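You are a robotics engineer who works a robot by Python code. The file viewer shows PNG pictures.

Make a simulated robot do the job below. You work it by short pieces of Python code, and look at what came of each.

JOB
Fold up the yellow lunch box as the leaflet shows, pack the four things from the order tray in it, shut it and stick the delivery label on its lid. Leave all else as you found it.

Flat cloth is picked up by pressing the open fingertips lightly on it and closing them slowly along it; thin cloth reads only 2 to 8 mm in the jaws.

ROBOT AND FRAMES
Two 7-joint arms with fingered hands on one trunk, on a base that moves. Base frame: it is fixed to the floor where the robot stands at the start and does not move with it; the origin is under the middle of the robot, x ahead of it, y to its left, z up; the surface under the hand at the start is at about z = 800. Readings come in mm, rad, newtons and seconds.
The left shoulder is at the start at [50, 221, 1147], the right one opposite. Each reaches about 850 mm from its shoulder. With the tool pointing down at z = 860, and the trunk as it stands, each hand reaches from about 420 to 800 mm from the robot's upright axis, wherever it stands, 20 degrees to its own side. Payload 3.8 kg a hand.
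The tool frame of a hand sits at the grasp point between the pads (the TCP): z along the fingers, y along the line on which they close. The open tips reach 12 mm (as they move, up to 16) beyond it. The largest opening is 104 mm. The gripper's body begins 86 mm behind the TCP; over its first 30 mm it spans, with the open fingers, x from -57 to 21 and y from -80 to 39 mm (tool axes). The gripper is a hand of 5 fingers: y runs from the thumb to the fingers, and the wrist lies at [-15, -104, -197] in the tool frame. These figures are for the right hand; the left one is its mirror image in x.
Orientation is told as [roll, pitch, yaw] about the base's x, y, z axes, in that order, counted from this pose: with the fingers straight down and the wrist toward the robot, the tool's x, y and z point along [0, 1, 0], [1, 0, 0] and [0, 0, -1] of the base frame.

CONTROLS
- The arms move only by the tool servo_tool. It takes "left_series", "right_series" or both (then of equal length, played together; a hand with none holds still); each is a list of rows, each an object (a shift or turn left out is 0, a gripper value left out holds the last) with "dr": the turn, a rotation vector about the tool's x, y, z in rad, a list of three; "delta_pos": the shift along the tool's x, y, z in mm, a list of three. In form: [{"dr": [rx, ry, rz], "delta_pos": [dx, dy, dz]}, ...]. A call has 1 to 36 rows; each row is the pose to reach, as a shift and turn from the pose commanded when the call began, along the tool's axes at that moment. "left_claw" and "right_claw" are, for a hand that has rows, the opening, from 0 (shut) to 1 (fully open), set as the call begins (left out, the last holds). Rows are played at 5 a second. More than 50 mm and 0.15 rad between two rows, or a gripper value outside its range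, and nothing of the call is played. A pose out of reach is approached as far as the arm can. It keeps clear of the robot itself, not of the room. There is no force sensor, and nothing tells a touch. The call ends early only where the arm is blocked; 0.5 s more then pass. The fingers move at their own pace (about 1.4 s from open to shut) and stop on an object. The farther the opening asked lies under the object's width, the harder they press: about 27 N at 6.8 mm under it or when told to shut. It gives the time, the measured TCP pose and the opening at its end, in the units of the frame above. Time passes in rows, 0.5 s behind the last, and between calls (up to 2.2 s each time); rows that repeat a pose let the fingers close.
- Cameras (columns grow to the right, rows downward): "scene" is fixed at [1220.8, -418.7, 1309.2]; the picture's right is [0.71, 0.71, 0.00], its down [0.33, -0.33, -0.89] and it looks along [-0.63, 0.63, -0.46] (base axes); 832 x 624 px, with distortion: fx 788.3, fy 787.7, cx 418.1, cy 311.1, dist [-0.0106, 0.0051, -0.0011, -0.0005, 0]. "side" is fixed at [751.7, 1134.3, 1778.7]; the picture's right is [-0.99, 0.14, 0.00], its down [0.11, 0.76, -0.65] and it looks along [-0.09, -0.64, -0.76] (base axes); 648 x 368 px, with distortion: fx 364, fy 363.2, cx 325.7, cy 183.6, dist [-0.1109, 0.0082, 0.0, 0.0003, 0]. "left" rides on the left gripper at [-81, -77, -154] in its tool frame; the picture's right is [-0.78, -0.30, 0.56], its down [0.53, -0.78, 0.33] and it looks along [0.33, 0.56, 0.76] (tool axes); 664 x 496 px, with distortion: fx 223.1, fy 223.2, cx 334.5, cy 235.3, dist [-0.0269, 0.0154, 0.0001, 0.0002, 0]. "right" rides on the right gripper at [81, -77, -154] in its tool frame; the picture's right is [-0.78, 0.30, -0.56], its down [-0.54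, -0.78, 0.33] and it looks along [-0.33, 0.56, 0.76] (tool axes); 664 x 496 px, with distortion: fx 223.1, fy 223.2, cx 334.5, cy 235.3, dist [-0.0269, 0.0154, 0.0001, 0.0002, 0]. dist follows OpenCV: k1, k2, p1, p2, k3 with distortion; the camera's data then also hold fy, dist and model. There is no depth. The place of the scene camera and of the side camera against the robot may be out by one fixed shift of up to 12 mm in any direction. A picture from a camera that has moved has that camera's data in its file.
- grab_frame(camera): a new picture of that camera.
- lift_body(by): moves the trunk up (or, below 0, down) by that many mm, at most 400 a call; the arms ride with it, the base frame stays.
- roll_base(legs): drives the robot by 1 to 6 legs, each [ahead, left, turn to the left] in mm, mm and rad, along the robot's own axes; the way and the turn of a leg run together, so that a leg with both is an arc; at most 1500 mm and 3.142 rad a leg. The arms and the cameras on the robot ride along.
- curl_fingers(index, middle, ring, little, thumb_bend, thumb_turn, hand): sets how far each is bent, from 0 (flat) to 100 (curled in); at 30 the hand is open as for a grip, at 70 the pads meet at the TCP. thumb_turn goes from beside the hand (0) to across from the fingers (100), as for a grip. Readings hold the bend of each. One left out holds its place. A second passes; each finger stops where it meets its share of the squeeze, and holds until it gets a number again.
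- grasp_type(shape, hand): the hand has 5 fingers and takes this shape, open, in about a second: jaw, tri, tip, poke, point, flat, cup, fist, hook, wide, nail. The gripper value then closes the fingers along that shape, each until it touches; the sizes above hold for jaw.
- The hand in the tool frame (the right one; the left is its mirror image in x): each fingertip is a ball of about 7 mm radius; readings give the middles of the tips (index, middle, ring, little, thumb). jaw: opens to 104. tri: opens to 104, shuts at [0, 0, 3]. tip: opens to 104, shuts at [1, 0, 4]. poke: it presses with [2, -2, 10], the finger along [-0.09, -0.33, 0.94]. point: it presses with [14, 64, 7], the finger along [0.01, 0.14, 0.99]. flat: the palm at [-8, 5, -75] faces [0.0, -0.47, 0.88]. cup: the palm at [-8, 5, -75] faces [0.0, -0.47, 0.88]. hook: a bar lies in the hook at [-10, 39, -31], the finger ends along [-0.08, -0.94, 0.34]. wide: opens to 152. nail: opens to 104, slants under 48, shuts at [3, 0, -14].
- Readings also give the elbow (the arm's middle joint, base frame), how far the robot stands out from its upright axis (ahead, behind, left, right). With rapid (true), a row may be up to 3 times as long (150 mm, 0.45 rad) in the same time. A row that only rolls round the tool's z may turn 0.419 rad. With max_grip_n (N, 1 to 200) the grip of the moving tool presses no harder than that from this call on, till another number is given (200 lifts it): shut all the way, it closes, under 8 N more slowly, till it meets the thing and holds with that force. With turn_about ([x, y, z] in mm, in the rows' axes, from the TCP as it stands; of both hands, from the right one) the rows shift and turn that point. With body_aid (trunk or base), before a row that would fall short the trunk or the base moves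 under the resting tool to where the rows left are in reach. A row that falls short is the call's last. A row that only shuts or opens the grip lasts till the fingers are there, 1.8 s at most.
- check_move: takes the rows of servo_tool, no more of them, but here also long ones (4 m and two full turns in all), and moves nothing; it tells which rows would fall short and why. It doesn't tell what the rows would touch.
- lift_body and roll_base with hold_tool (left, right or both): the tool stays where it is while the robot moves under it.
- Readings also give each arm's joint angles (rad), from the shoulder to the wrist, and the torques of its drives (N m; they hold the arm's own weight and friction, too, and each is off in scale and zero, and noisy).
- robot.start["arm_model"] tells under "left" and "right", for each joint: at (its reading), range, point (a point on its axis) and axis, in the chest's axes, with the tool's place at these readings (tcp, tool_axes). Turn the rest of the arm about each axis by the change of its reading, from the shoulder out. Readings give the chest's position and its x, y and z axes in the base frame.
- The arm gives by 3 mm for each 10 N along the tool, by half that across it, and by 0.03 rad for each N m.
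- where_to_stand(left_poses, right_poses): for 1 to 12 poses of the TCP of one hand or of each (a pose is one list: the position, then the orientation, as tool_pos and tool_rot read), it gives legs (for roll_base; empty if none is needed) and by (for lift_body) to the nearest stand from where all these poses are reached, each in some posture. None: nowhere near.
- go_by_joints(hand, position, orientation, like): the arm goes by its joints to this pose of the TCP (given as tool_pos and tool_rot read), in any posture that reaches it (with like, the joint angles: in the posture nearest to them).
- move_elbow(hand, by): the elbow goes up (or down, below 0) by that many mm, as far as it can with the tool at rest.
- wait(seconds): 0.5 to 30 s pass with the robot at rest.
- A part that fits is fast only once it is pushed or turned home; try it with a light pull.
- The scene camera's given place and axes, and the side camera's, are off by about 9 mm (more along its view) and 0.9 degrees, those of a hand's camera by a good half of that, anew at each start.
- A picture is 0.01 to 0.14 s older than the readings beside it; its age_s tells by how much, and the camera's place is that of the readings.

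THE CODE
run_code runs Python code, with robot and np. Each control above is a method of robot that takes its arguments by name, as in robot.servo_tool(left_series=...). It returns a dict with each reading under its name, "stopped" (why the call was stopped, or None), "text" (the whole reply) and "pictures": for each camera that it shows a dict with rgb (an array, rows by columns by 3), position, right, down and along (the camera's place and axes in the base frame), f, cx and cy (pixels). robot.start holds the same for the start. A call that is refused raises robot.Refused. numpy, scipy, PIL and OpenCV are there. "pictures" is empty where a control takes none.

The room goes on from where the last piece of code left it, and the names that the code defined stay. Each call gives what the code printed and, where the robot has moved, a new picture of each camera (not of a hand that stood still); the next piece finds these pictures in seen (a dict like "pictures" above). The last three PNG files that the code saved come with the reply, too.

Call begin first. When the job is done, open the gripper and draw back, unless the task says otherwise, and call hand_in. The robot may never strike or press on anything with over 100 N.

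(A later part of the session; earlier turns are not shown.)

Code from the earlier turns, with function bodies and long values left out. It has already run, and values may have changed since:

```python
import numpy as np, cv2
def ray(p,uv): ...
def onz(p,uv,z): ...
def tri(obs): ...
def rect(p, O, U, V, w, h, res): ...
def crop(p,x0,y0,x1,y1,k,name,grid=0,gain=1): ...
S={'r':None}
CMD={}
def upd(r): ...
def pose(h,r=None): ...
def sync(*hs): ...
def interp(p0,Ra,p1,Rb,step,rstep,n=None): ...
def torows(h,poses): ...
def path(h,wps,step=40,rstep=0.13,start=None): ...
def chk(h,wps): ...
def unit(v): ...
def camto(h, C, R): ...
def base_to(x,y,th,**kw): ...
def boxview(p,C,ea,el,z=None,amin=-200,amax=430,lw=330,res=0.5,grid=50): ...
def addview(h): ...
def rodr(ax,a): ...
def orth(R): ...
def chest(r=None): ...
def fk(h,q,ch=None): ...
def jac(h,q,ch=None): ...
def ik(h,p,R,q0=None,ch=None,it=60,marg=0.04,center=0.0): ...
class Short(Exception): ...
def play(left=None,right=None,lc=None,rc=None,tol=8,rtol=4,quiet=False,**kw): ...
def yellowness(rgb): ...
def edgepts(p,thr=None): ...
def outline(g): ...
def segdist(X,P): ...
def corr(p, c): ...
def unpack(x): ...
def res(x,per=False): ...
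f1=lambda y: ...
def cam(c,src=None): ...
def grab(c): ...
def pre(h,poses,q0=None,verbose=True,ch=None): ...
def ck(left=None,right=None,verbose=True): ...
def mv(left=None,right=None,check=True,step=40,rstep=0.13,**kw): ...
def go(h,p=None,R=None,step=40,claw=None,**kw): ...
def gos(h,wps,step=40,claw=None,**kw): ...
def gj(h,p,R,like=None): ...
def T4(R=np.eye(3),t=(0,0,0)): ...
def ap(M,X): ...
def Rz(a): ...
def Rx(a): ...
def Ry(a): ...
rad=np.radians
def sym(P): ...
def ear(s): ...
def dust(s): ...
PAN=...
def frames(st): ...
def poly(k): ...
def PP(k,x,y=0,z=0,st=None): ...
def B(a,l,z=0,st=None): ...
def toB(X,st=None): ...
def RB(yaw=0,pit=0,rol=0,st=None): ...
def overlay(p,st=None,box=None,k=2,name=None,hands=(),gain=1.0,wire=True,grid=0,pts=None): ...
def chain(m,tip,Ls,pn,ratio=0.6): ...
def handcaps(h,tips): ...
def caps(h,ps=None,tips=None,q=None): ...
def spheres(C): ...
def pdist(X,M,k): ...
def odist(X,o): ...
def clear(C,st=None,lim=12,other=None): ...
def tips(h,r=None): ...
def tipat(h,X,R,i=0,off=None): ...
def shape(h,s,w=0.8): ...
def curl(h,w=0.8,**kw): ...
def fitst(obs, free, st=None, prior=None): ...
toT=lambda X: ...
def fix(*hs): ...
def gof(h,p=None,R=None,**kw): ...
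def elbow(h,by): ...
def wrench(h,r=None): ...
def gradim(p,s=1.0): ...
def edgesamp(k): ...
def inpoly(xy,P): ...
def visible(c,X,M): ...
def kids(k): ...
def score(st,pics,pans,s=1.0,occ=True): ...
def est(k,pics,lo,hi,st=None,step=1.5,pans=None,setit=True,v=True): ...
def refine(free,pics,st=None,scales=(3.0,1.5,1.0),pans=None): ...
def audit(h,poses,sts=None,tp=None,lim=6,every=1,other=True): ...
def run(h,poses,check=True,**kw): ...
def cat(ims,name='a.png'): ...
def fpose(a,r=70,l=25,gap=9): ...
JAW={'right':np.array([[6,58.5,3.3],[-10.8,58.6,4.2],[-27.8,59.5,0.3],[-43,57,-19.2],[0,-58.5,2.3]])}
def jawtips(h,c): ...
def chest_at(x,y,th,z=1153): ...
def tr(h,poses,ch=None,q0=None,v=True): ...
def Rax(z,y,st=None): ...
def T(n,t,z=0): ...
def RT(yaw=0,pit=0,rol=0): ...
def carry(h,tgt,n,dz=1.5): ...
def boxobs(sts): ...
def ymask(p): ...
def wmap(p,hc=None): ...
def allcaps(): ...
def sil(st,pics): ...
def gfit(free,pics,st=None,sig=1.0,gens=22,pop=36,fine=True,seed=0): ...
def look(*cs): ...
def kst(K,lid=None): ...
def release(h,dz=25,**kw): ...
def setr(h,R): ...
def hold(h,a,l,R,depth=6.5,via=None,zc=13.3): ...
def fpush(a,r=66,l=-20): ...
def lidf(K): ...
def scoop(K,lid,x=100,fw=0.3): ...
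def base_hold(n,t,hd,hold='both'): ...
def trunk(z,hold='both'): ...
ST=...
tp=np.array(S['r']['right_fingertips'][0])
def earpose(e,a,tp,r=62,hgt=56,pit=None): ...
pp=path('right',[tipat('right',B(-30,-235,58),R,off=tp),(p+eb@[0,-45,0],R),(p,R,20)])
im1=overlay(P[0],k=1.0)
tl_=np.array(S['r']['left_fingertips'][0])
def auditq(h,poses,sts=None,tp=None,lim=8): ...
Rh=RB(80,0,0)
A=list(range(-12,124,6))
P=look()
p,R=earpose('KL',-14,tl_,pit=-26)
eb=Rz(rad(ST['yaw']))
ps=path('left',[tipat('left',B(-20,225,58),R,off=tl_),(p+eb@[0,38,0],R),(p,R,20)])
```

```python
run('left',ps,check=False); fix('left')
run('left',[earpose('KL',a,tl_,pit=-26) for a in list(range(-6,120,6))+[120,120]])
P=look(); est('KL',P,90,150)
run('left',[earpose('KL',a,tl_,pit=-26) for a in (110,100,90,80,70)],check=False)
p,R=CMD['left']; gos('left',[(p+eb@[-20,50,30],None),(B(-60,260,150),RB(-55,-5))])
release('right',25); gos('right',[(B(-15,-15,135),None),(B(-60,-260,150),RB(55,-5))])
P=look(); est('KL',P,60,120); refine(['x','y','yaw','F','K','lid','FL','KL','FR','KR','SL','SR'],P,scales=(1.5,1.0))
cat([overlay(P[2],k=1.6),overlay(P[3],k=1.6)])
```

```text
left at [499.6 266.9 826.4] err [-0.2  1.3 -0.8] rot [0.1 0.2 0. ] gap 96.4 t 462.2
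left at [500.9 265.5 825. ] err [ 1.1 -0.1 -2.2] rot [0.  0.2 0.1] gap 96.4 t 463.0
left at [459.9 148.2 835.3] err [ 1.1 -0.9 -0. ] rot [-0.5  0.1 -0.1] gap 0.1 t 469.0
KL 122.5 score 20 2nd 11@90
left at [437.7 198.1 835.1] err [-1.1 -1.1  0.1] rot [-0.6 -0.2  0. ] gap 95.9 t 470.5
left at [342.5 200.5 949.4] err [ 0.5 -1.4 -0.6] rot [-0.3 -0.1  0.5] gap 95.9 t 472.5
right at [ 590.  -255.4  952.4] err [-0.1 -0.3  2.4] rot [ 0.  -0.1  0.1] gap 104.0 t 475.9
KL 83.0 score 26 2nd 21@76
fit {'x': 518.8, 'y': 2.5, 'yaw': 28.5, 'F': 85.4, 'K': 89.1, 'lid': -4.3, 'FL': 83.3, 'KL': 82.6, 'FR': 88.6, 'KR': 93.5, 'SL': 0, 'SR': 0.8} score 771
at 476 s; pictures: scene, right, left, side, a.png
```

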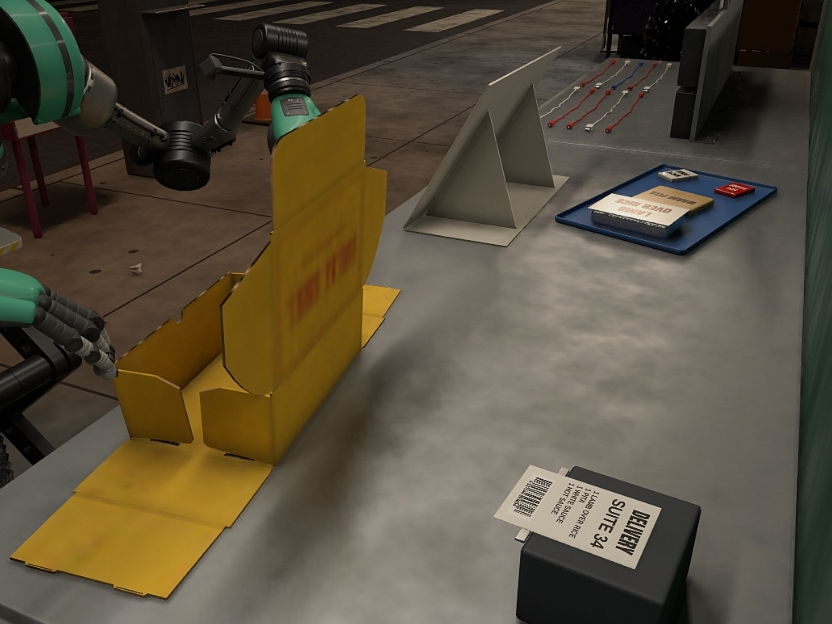

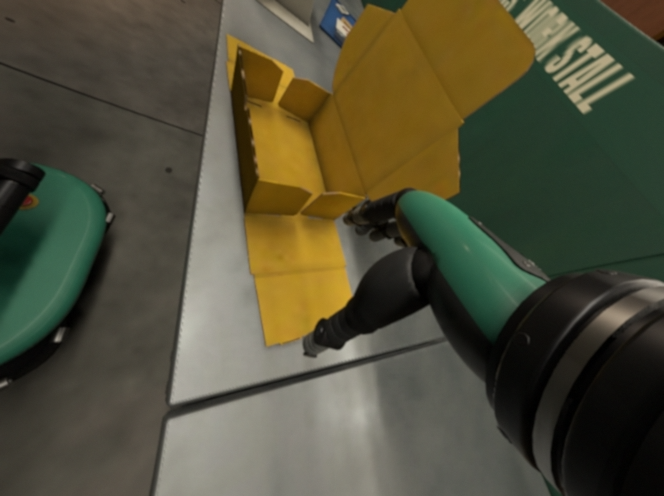

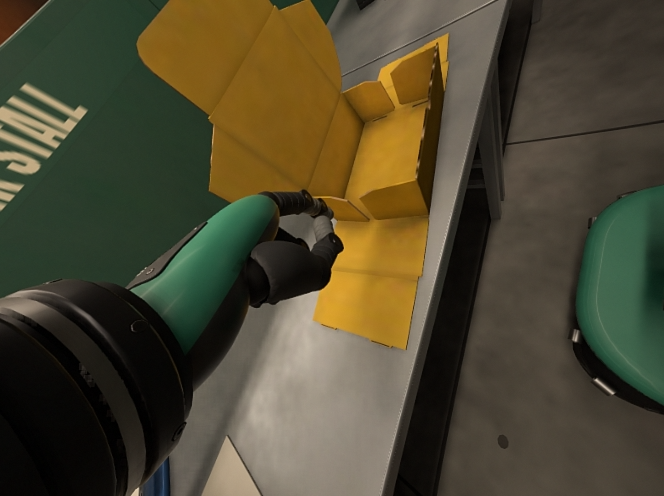

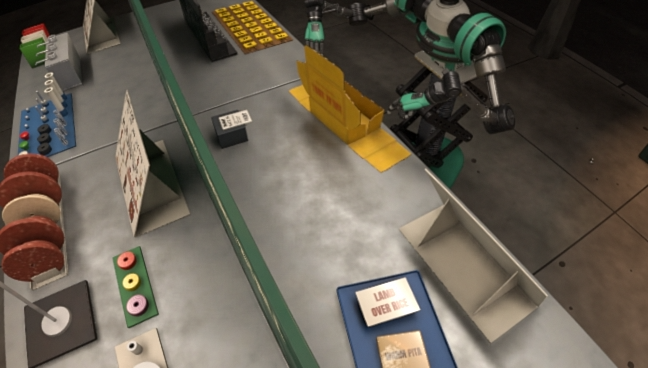

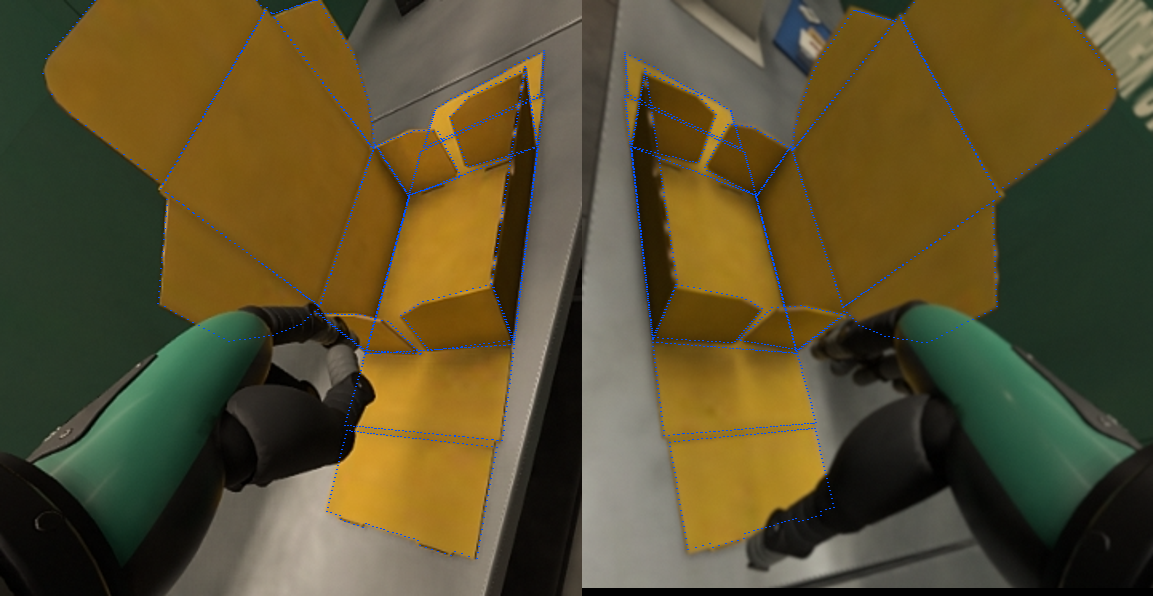

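```python
shape('left','jaw'); base_hold(-140,-195,21.2); trunk(1180)
def drag(n,t,yaw,h='left',l=30,it=2):
    X=PP('F',62,-l,0); R=RB(0,-(90-ST['F']))
    gos(h,[(CMD[h][0]*[1,1,0]+[0,0,945],None),(X+[0,0,80],R)],claw=0.45,quiet=True); fix(h)
    go(h,X,R,step=20,check=False,quiet=True)
    play(**{h:[CMD[h]]*3,h[0]+'c':0},max_grip_n=15,quiet=True)
    for i in range(it):
        c=T(n,t); d=np.hypot(c[0]-ST['x'],c[1]-ST['y'])
        ps,sts=carry(h,dict(x=c[0],y=c[1],yaw=yaw),max(2,int(max(d/8,abs(yaw-ST['yaw'])/1.5))),0.5 if i==0 else 0)
        run(h,ps,quiet=True); ST.update(sts[-1])
        P=look('scene','side'); gfit(['x','y','yaw'],P,sig=0.7,gens=10); print(toT(B(0,0)))
    play(**{h:[CMD[h]]*4,h[0]+'c':0.5},max_grip_n=200,quiet=True)
    release(h,70)
drag(408,-195,21.2)
go('left',B(-40,200,160),RB(-45,0))
P=look(); refine(['x','y','yaw','F','K','lid','FL','KL','FR','KR','SL','SR'],P,scales=(3.0,1.5,1.0)); print(toT(B(0,0)))
cat([overlay(P[0],k=1.2)])
```

```text
base [-142.2 -193.5] 21.25673419935354 
chest [-60.1, -230.2, 1181.3] 
left at [423.6 -12.3 942.3] err [-2.3  1.5 -0.7] rot [ 0.   0.  -0.1] gap 47.5 t 485.9
fit {'x': 451.0, 'y': -18.3, 'yaw': 29.9} score 255
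[ 413.9 -180.2  800. ]
fit {'x': 448.9, 'y': -21.2, 'yaw': 29.4} score 263
[ 410.9 -182.1  800. ]
left at [315.1 133.  959.4] err [-0.6 -0.3 -0.6] rot [-0.   0.3 -0.3] gap 51.3 t 498.4
fit {'x': 448.9, 'y': -21.7, 'yaw': 29.6, 'F': 80.6, 'K': 87.3, 'lid': -2.1, 'FL': 87.7, 'KL': 84.2, 'FR': 89.4, 'KR': 91.5, 'SL': 0, 'SR': 0.8} score 788
[ 410.7 -182.6  800. ]
at 498 s; pictures: scene, left, side, a.png
```

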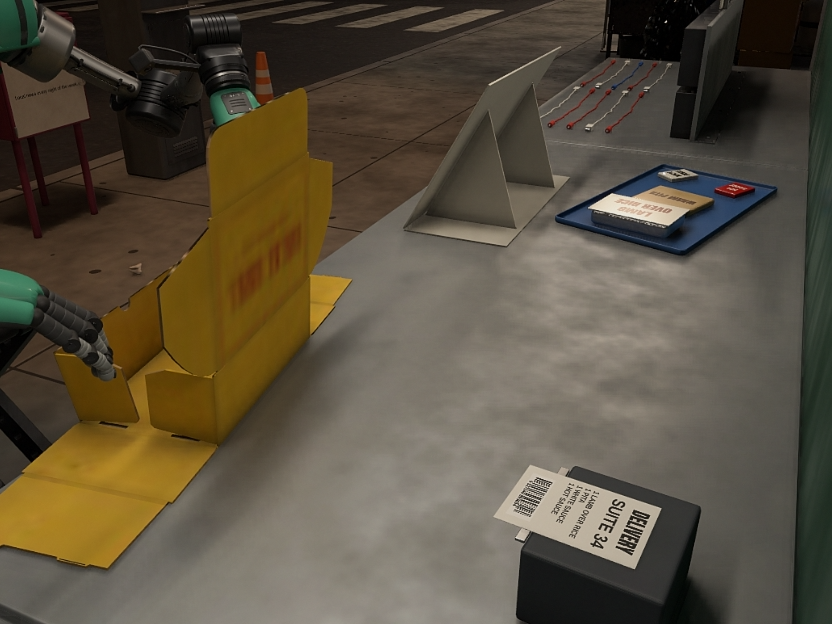

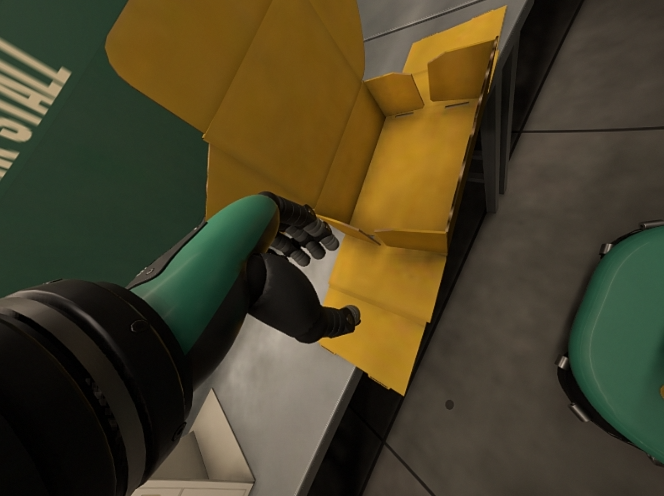

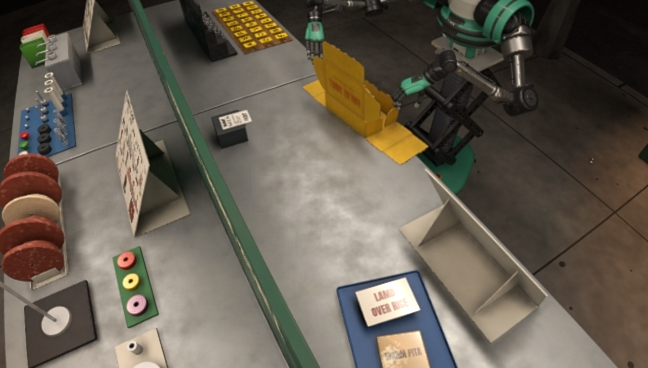

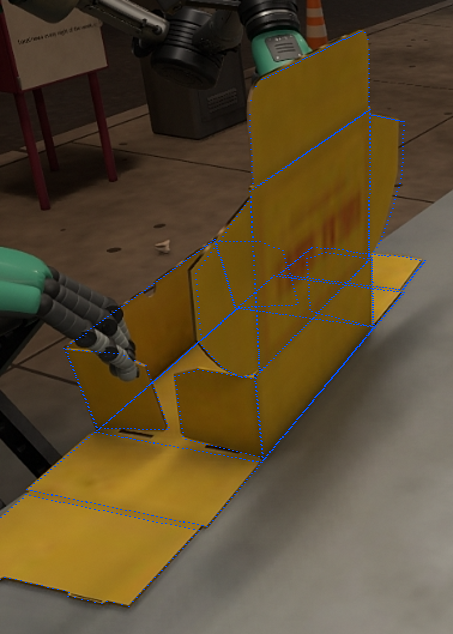

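```python
def touch(h,k,st,R,tp_all,xy,i=1,side=-1,gap=0.0,only=None):
    M=frames(st)[k]; p,R=tipat(h,ap(M,[xy[0],xy[1],side*9]),R,off=tp_all[i])
    for it in range(2):
        X,Rr,N=spheres([c for c in caps(h,(p,R),tp_all) if c[3][-1] in '123' and (only is None or c[3][:-1] in only)]); Xl=(X-M[:3,3])@M[:3,:3]
        ins=inpoly(Xl[:,:2],poly(k)[:,:2])&(np.abs(Xl[:,2])<35)
        if ins.any(): p=p+M[:3,2]*side*(np.max(-side*Xl[ins,2]+Rr[ins])+1.2+gap)
    return p,R
shape('left','flat',1.0); FLAT={'left':np.array(S['r']['left_fingertips'])}; FLAT['right']=FLAT['left']*[-1,1,1]
def sidest(s,S_,I_): return dict(ST,**{'S'+s:S_,'I'+s:I_})
def sidepose(s,S_,I_,gap=0):
    h='left' if s=='L' else 'right'; sg=-1 if s=='L' else 1; tot=S_+I_
    yaw=np.interp(tot,[0,15,80,200],[25,25,78,85]); pit=np.interp(tot,[0,20,90,190],[-42,-42,-25,-8]); a=np.interp(tot,[0,20,90],[-48,-48,-15])
    return touch(h,'I'+s,sidest(s,S_,I_),RB(sg*yaw,pit),FLAT[h],(np.interp(tot,[0,90,130],[45,50,62]),a*sg),gap=gap)
seq=[(a,min(a*0.3,8)) for a in range(0,91,5)]+[(90,i) for i in range(14,105,6)]
ps=[sidepose('L',*q) for q in seq]
auditq('left',ps,[sidest('L',*q) for q in seq])
Rh=RB(88,0,0); print(clear(caps('right',(B(0,-55,13),Rh),jawtips('right',0.65)),sidest('L',90,100),25))
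p,R=ps[0]; eb=Rz(rad(ST['yaw']))
pp=path('left',[(p+eb@[-60,15,100],R),(p+eb@[-60,15,-8],R),(p+[0,0,-8],R)]); auditq('left',pp)
print([toB(ps[i][0]+ps[i][1]@FLAT['left'][1]) for i in (0,9,18,-1)])
```

```text
audit left ik err 0.0 {'IL': (0.2, 'ring2', 0)}
{'base': (-0.5, 'middle3'), 'FR': (5.4, 'thumb1'), 'KR': (8.9, 'thumb1'), 'SR': (24.0, 'thumb3'), 'table': (1.7, 'middle3')}
audit left ik err 0.0 {}
[array([-48. , 267. , -11.5]), array([-32.4, 231.1, 100.4]), array([-15. , 128.1, 148.7]), array([-15. ,  60.6,  86.5])]
at 500 s; pictures: scene, left, side
```

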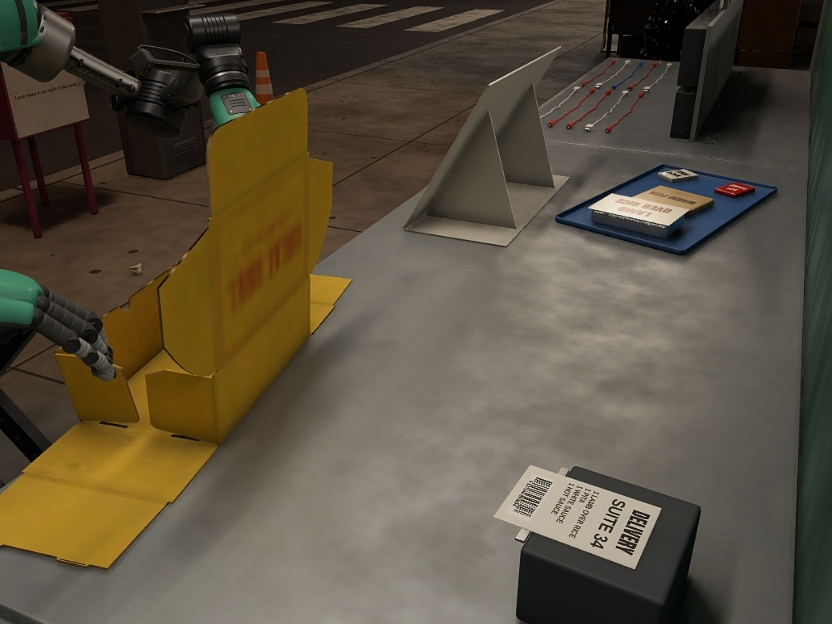

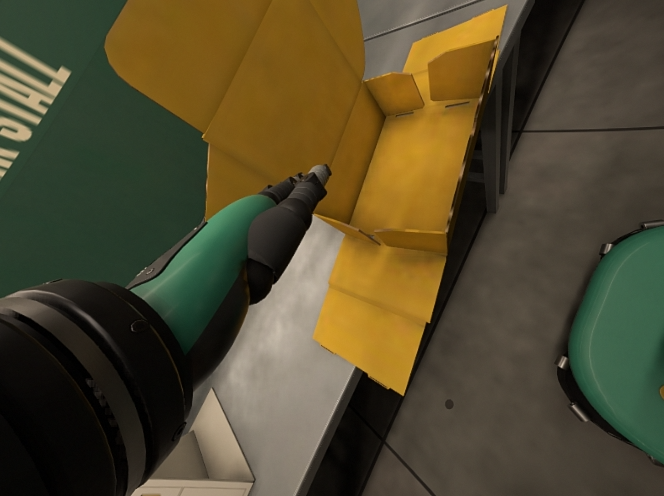

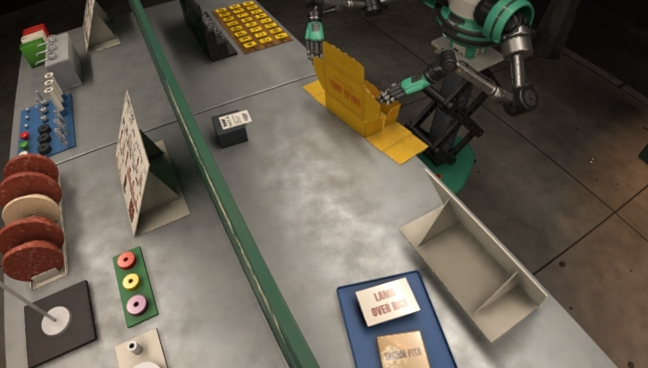

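```python
def hold(h,a,l,R,depth=6.5,via=None,zc=13.3,claw=1.0):
    gos(h,(via or [])+[(B(a,l,45),R)],claw=claw,quiet=True); sync(h)
    play(**{h:path(h,[(B(a,l,22),R,12),(B(a,l,zc-depth),R,5)])},tol=14,quiet=True); print('hold',h,'z',toB(pose(h)[0]),toB(tips(h))[:,2])
play(right=[CMD['right']]*3,rc=0.7,quiet=True)
hold('right',3,-42,RB(85,0,0),depth=9,claw=0.7,via=[(B(-12,-48,140),RB(85,0,0)),(B(0,-42,110),None)])
run('left',pp); fix('left')
run('left',[sidepose('L',a,min(a*0.3,8)) for a in range(0,86,5)])
P=look(); ST.update(SL=85,IL=8); gfit(['x','y','yaw','SL','IL'],P,sig=0.6,gens=14); refine(['F','K','FL','KL','SL','IL'],P,scales=(1.5,1.0))
cat([overlay(P[1],k=3),overlay(P[3],k=1.2)])
```

```text
hold right z [  4.3 -39.7  14.6] [10.9 12.3 14.1 28.4 11.5]
left at [208.  169.9 697.3] err [-1.8 -0.5  1.9] rot [ 0.2  0.2 -0.1] gap 0.2 t 509.7
left at [210.6 170.2 696.2] err [ 0.8 -0.2  0.8] rot [ 0.2  0.2 -0.1] gap 0.2 t 510.3
left at [300.1 155.7 884.7] err [ 0.5  2.  -0.8] rot [0.1 0.2 0.1] gap 0.2 t 514.4
fit {'x': 449.8, 'y': -22.9, 'yaw': 30.1, 'SL': 81.7, 'IL': 15.0} score 593
fit {'F': 81.4, 'K': 85.8, 'FL': 86.9, 'KL': 86.6, 'SL': 81.7, 'IL': 15.0} score 636
at 514 s; pictures: scene, right, left, side, a.png
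```

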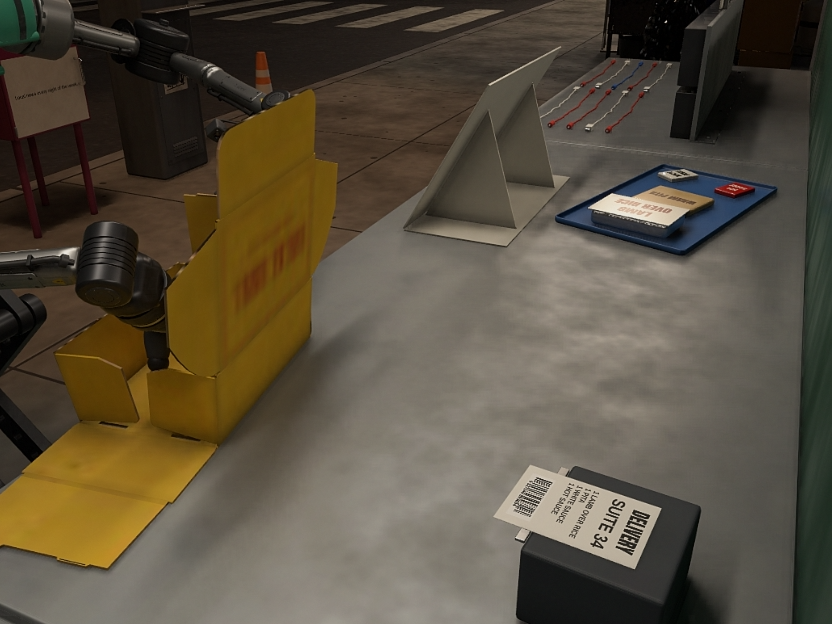

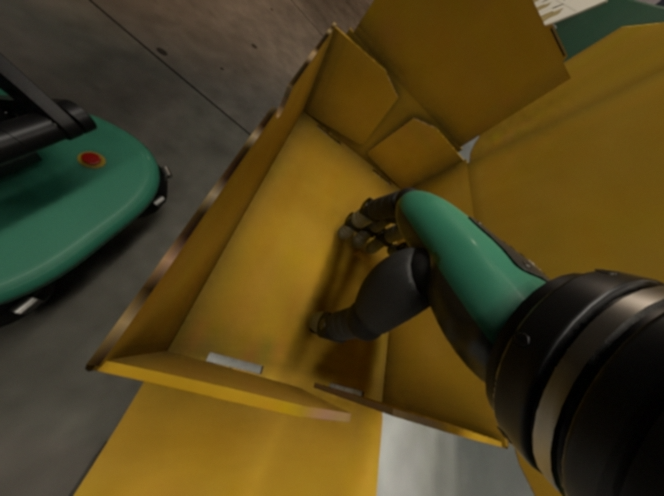

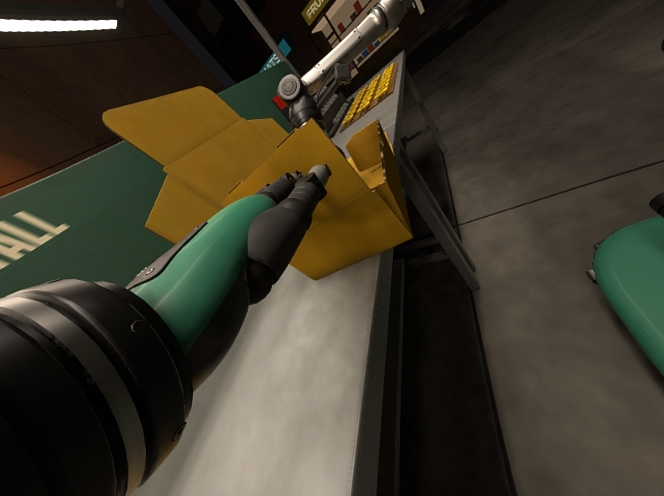

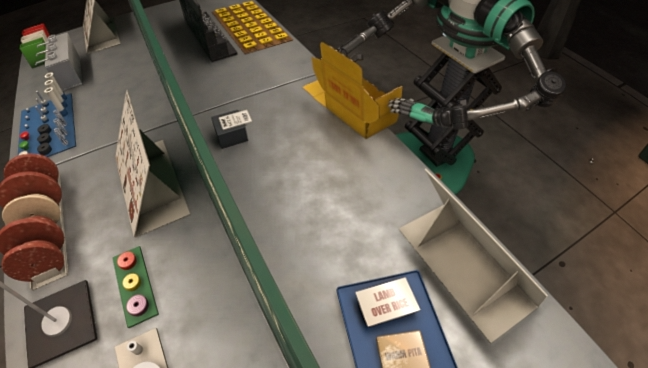

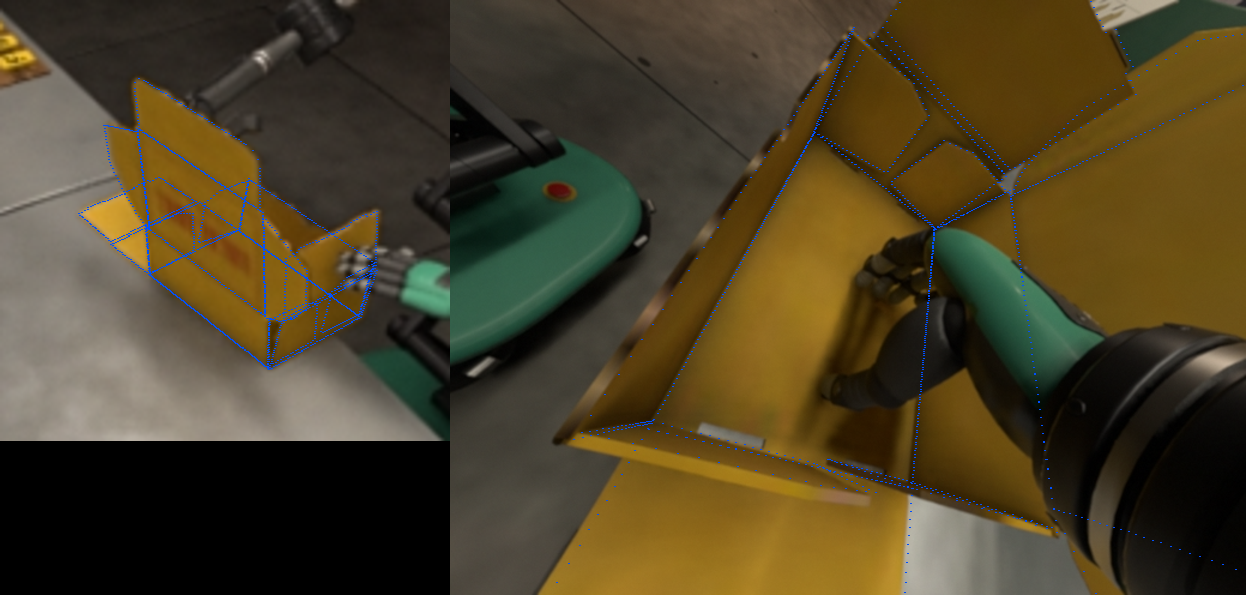

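```python
run('left',[sidepose('L',a,i) for a,i in ((84,15),(87,18),(90,21),(90,26),(90,26))],check=False)
P=look(); ST.update(SL=89,IL=24); refine(['SL','IL','x','y','yaw','F','K','FL','KL'],P,scales=(3.0,1.5,1.0))
run('left',[sidepose('L',a,i) for a,i in ((85,18),(78,12),(70,8),(62,4),(54,0),(46,0))],check=False)
P=look(); ST.update(SL=58,IL=2); gfit(['SL','IL'],P,sig=0.8,gens=10); refine(['SL','IL','x','y','yaw','F','K','FL','KL'],P,scales=(1.5,1.0))
cat([overlay(P[1],k=3),overlay(P[2],k=1.5)])
```

```text
left at [315.9 129.8 896.6] err [1.5 2.2 0.3] rot [-0.3 -0.1  0. ] gap 96.0 t 515.8
fit {'SL': 91.0, 'IL': 24.4, 'x': 449.3, 'y': -22.9, 'yaw': 29.8, 'F': 81.8, 'K': 85.5, 'FL': 90.9, 'KL': 89.0} score 647
left at [229.6 180.4 817.9] err [ 2.2  1.3 -0.3] rot [-0.1  0.2  0.2] gap 96.0 t 518.0
fit {'SL': 53.0, 'IL': 6.2} score 620
fit {'SL': 53.0, 'IL': 6.2, 'x': 449.3, 'y': -23.4, 'yaw': 29.8, 'F': 82.2, 'K': 85.7, 'FL': 85.3, 'KL': 83.8} score 631
at 518 s; pictures: scene, left, side, a.png
```

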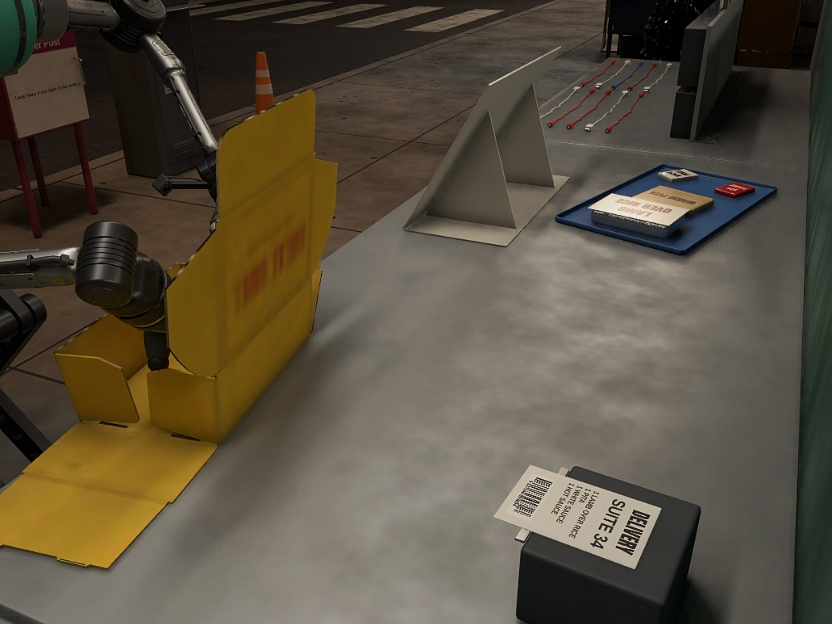

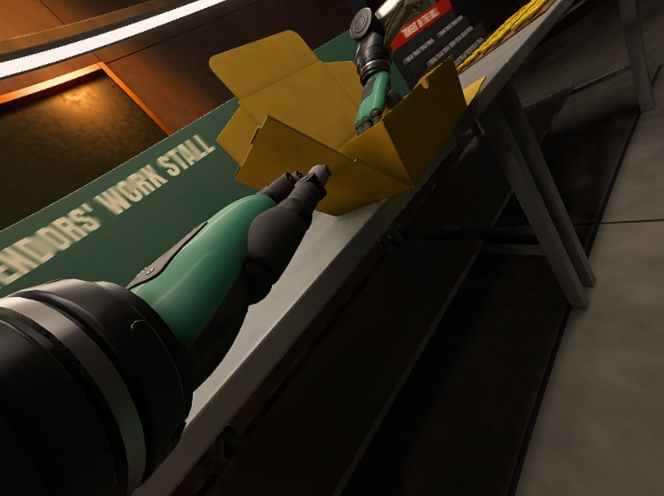

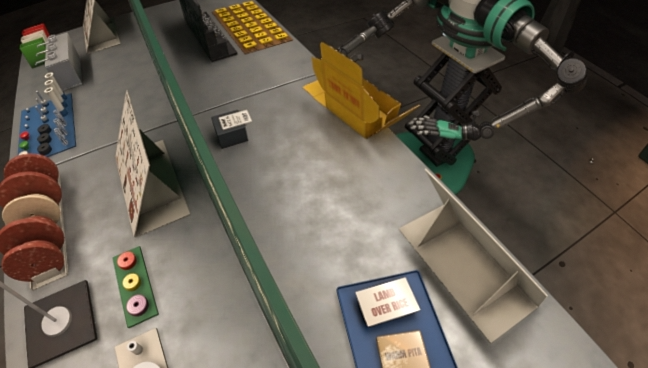

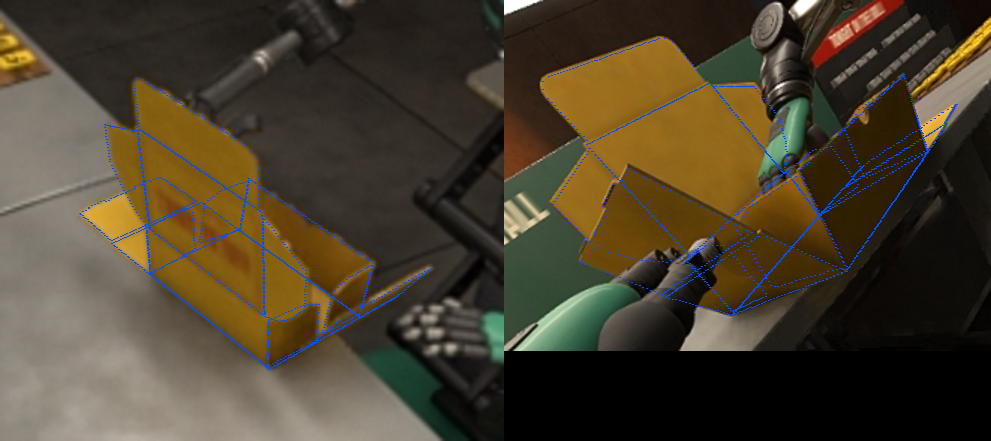

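```python
p,R=CMD['left']; eb=Rz(rad(ST['yaw']))
gos('left',[(p+eb@[-20,50,0],None),(B(-90,330,200),RB(-45,-10))]); shape('left','jaw')
release('right',25); gos('right',[(B(-10,-45,140),None)])
def pinchF(h,l,force=20):
    X=PP('F',62,-l,0); R=RB(0,-(90-ST['F']))
    gos(h,[(X+[0,0,80],R)],claw=0.45,quiet=True); fix(h)
    go(h,X,R,step=20,check=False,quiet=True)
    play(**{h:[CMD[h]]*3,h[0]+'c':0},max_grip_n=force,quiet=True)
    return l
def steer(h,l,n,t,yaw,extra=0):
    c=T(n,t); tg=dict(ST,x=c[0],y=c[1],yaw=yaw); d=PP('F',62,-l,0,tg)-PP('F',62,-l,0); p,R=CMD[h]
    go(h,p+d,Rz(rad(yaw-ST['yaw']+extra))@R,step=8,rstep=0.04,quiet=True)
    ST.update(x=c[0],y=c[1],yaw=(yaw+ST['yaw'])/2)
    P=look('scene','side'); gfit(['x','y','yaw'],P,sig=1.2,gens=14); print(toT(B(0,0)))
    return P
def unpinch(h,dz=70):
    play(**{h:[CMD[h]]*4,h[0]+'c':0.5},max_grip_n=200,quiet=True); release(h,dz)
pinchF('right',-70)
P=steer('right',-70,408,-180,13,-6)
cat([overlay(P[0],k=1.2)])
```

```text
left at [208.4 220.2 999.4] err [ 1.   1.8 -0.6] rot [-0.  0. -0.] gap 96.0 t 520.5
right at [463.8 -67.  940.3] err [0.9 0.4 0.3] rot [ 0.  -0.  -0.1] gap 72.0 t 524.1
right at [ 402.9 -131.5  941.9] err [-0.5 -1.2 -0.7] rot [-0.   0.2 -0.2] gap 46.6 t 527.4
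fit {'x': 462.4, 'y': -30.5, 'yaw': 3.5} score 258
[ 420.1 -195.7  800. ]
at 534 s; pictures: scene, right, left, side, a.png
```

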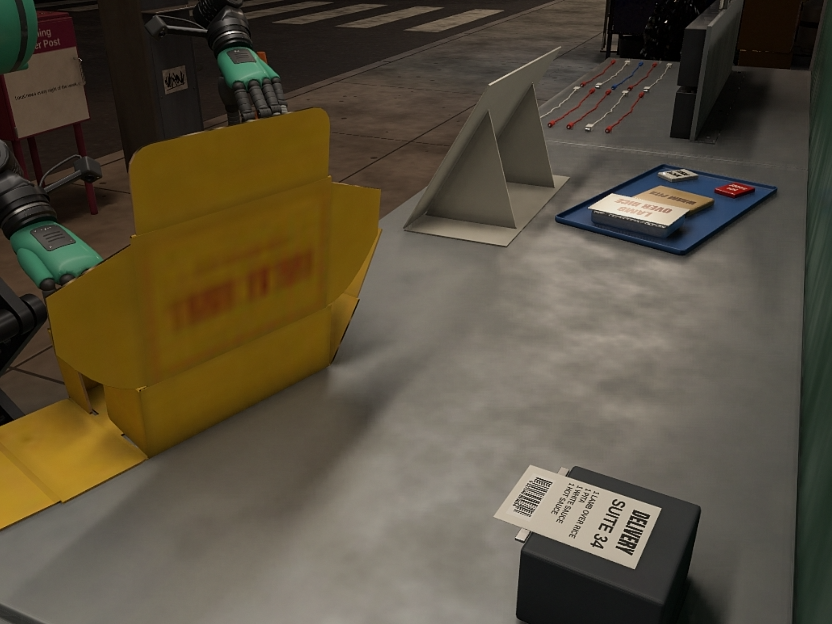

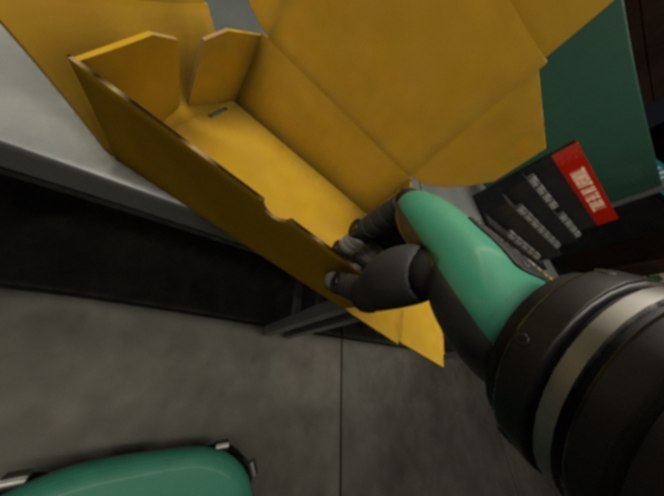

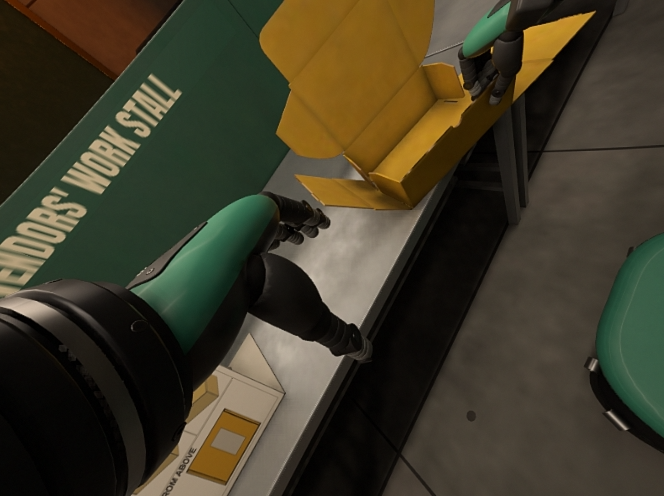

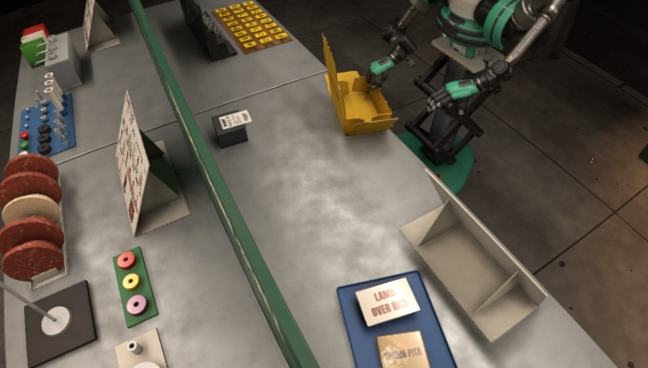

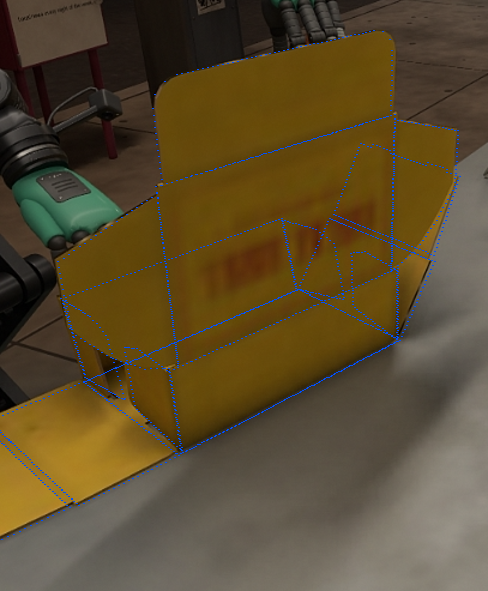

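```python
unpinch('right')
gos('right',[(B(-70,-300,190),RB(45,-15))]); shape('right','flat',1.0); FLAT['right']=np.array(S['r']['right_fingertips'])
base_hold(-125,-90,8)
P=look(); refine(['x','y','yaw','F','K','lid','FL','KL','FR','KR','SL','SR','IL'],P,scales=(3.0,1.5,1.0)); print(toT(B(0,0)))
Rh=RB(-85,0,0); print(clear(caps('left',(B(3,40,13),Rh),jawtips('left',0.7)),dict(ST,SR=90,IR=100),25))
pp=path('left',[(B(-40,150,235),Rh),(B(-12,40,200),Rh),(B(0,40,110),Rh),(B(3,40,45),Rh)]); auditq('left',pp,tp=jawtips('left',0.7),lim=15)
seq=[(a,min(a*0.3,10)) for a in range(0,86,5)]+[(87,16),(90,21),(90,26)]
ps=[sidepose('R',*q) for q in seq]; auditq('right',ps,[sidest('R',*q) for q in seq])
p,R=ps[0]; eb=Rz(rad(ST['yaw']))
pr=path('right',[(p+eb@[-60,-25,120],R),(p+eb@[-60,-25,-8],R),(p+[0,0,-8],R)]); auditq('right',pr)
```

```text
CHECK: right hand would fall short: row 4, 5 (row 4: joint 4 at its end (1 is at the shoulder); short by 20.0 mm and 0.07 rad; another posture of the arm reaches the last pose; with body_aid the robot looks for a place from which the rows are in reach)
right fingertips at the last pose, as now bent (base frame): [[430.0, -306.0, 995.0], [443.0, -317.0, 995.0], [455.0, -329.0, 999.0], [465.0, -339.0, 1011.0], [391.0, -358.0, 979.0]]
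Traceback (most recent call last):
  File "code65", line 3, in <module>
    gos('right',[(B(-70,-300,190),RB(45,-15))]); shape('right','flat',1.0); FLAT['right']=np.array(S['r']['right_fingertips'])
    ~~~^^^^^^^^^^^^^^^^^^^^^^^^^^^^^^^^^^^^^^^^
  File "code15", line 24, in gos
    def gos(h,wps,step=40,claw=None,**kw): return mv(**{h:wps,h[0]+'c':claw},step=step,**kw)
                                                  ~~^^^^^^^^^^^^^^^^^^^^^^^^^^^^^^^^^^^^^^^^
  File "code15", line 21, in mv
    if check and not ck(**a): raise Short('not in reach; nothing moved')
                              ^^^^^^^^^^^^^^^^^^^^^^^^^^^^^^^^^^^^^^^^^^
Short: not in reach; nothing moved
at 537 s; pictures: scene, right, side
```

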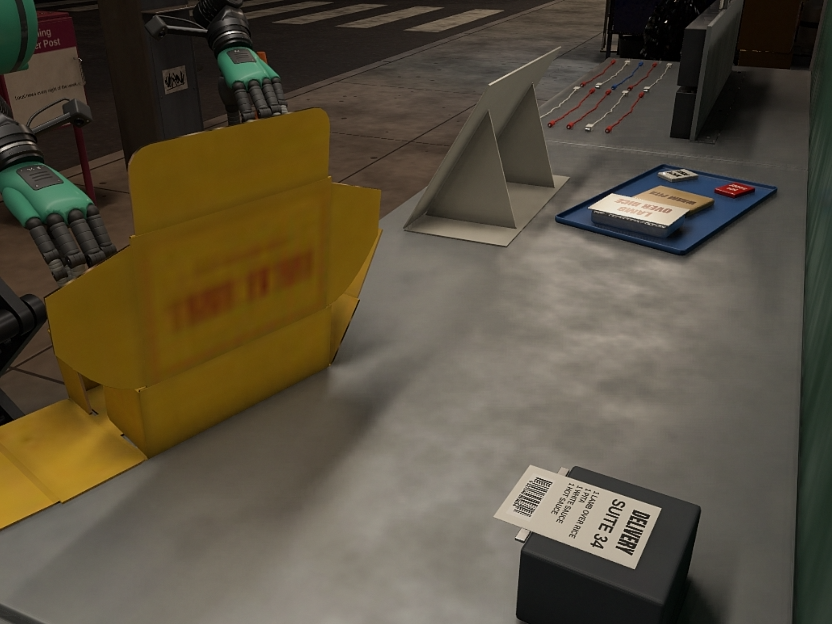

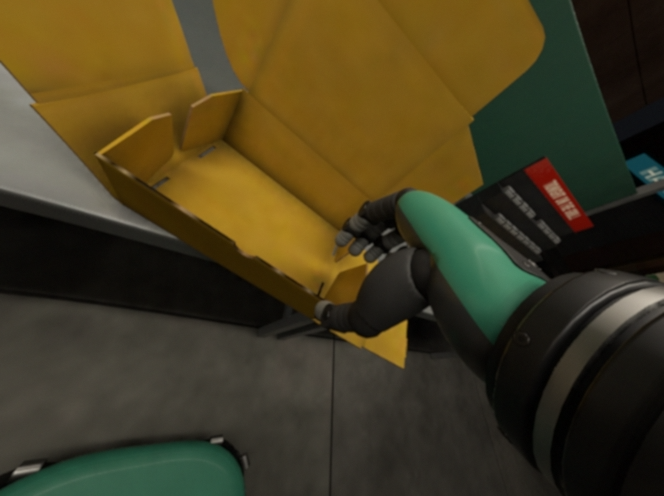

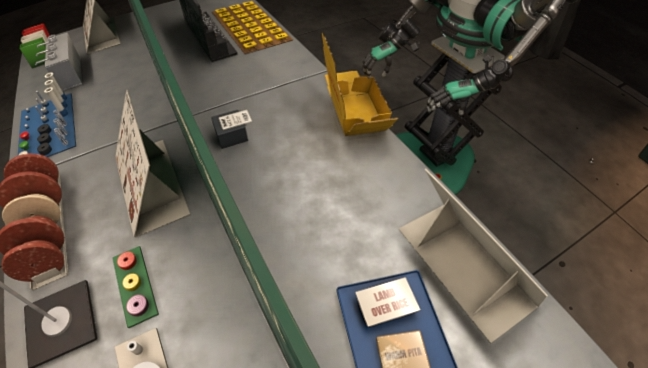

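```python
base_hold(-135,-60,6)
gos('right',[(B(-50,-310,170),RB(45,-10))]); shape('right','flat',1.0); FLAT['right']=np.array(S['r']['right_fingertips'])
P=look(); refine(['x','y','yaw','F','K','lid','FL','KL','FR','KR','SL','SR','IL'],P,scales=(3.0,1.5,1.0)); print(toT(B(0,0)))
Rh=RB(-85,0,0); print(clear(caps('left',(B(3,40,13),Rh),jawtips('left',0.7)),dict(ST,SR=90,IR=100),25))
pp=path('left',[(B(-40,150,235),Rh),(B(-12,40,200),Rh),(B(0,40,110),Rh),(B(3,40,45),Rh)]); auditq('left',pp,tp=jawtips('left',0.7),lim=15)
seq=[(a,min(a*0.3,10)) for a in range(0,86,5)]+[(87,16),(90,21),(90,26)]
ps=[sidepose('R',*q) for q in seq]; auditq('right',ps,[sidest('R',*q) for q in seq])
p,R=ps[0]; eb=Rz(rad(ST['yaw']))
pr=path('right',[(p+eb@[-60,-25,120],R),(p+eb@[-60,-25,-8],R),(p+[0,0,-8],R)]); auditq('right',pr)
```

```text
base [-139.6  -97.2] 10.255944532841735 
right at [ 432.4 -342.9  967.7] err [ 1.   0.1 -2.3] rot [ 0.1 -0.2  0. ] gap 51.7 t 541.5
fit {'x': 459.4, 'y': -32.0, 'yaw': 3.0, 'F': 80.2, 'K': 84.5, 'lid': -2.1, 'FL': 87.7, 'KL': 85.8, 'FR': 81.4, 'KR': 91.5, 'SL': 51.8, 'SR': 0.8, 'IL': 4.2} score 735
[ 416.7 -196.   800. ]
{'base': (-0.5, 'middle3'), 'FL': (22.8, 'thumb1'), 'IR': (21.5, 'middle1'), 'table': (1.7, 'middle3')}
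audit left ik err 119.1 {}
audit right ik err 0.0 {'IR': (0.2, 'ring2', 0)}
audit right ik err 0.0 {}
at 543 s; pictures: scene, right, side
```

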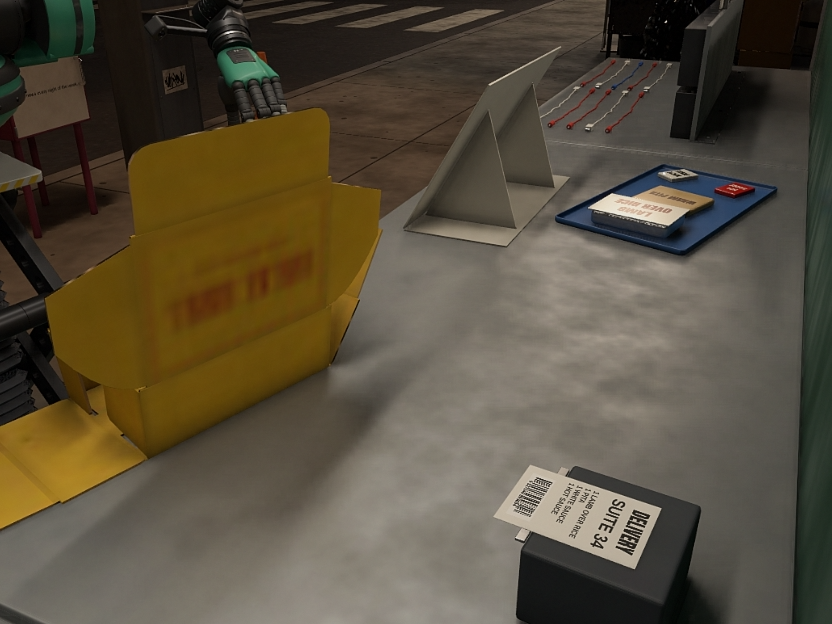

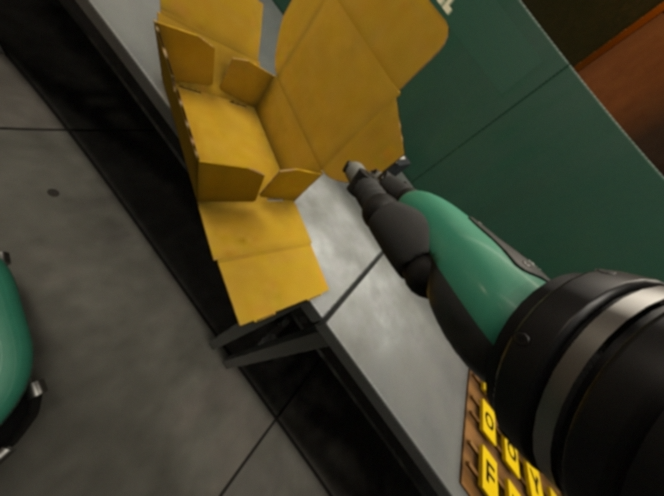

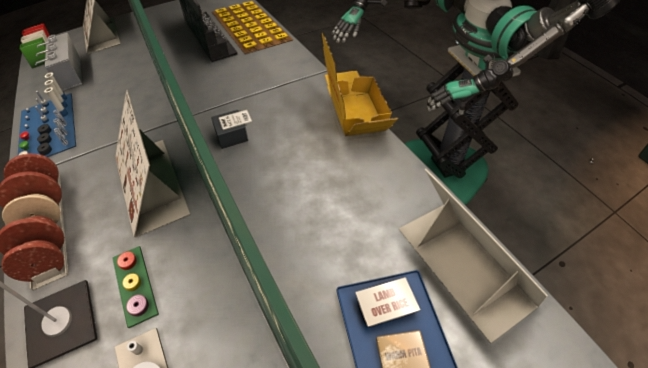

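```python
print(S['r']['left_joint angles'],S['r']['left_elbow'],toB(pose('left')[0]))
go('left',B(-30,190,235),RB(-65,0),claw=0.7)
print(S['r']['left_joint angles'],S['r']['left_elbow'])
if S['r']['left_elbow'][2]>1180: elbow('left',-150)
pp=path('left',[(B(-20,110,235),Rh),(B(-12,40,200),Rh),(B(0,40,110),Rh),(B(3,40,45),Rh)]); auditq('left',pp,tp=jawtips('left',0.7),lim=15); ck(left=pp)
```

```text
[0.321, 2.524, -0.648, 2.485, 0.955, 0.171, 1.009] [-152.3, 259.5, 1409.7] [-235.8  266.   199.3]
left at [ 420.1  155.1 1033.8] err [ 0.8 -1.  -1.2] rot [ 0.1  0.4 -0.1] gap 71.2 t 545.2
[-0.674, 2.574, 0.419, 1.41, -0.075, 0.913, 1.801] [73.7, 263.5, 1337.8]
left elbow [61.3, 323.1, 1230.5] [-1.119, 2.248, 1.234, 1.417, -0.86, 1.101, 2.243] 
audit left ik err 116.8 {}
CHECK: left hand would fall short: row 4, 5, 6, 7, 8, 9, 10 (row 4: joint 1, 2 at its end (1 is at the shoulder); short by 7.0 mm and 0.0 rad; another posture of the arm reaches the last pose; with body_aid the robot looks for a place from which the rows are in reach)
left fingertips at the last pose, as now bent (base frame): [[459.0, -36.0, 841.0], [476.0, -34.0, 841.0], [492.0, -33.0, 845.0], [507.0, -30.0, 858.0], [453.0, 51.0, 842.0]]
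at 547 s; pictures: scene, left, side
```

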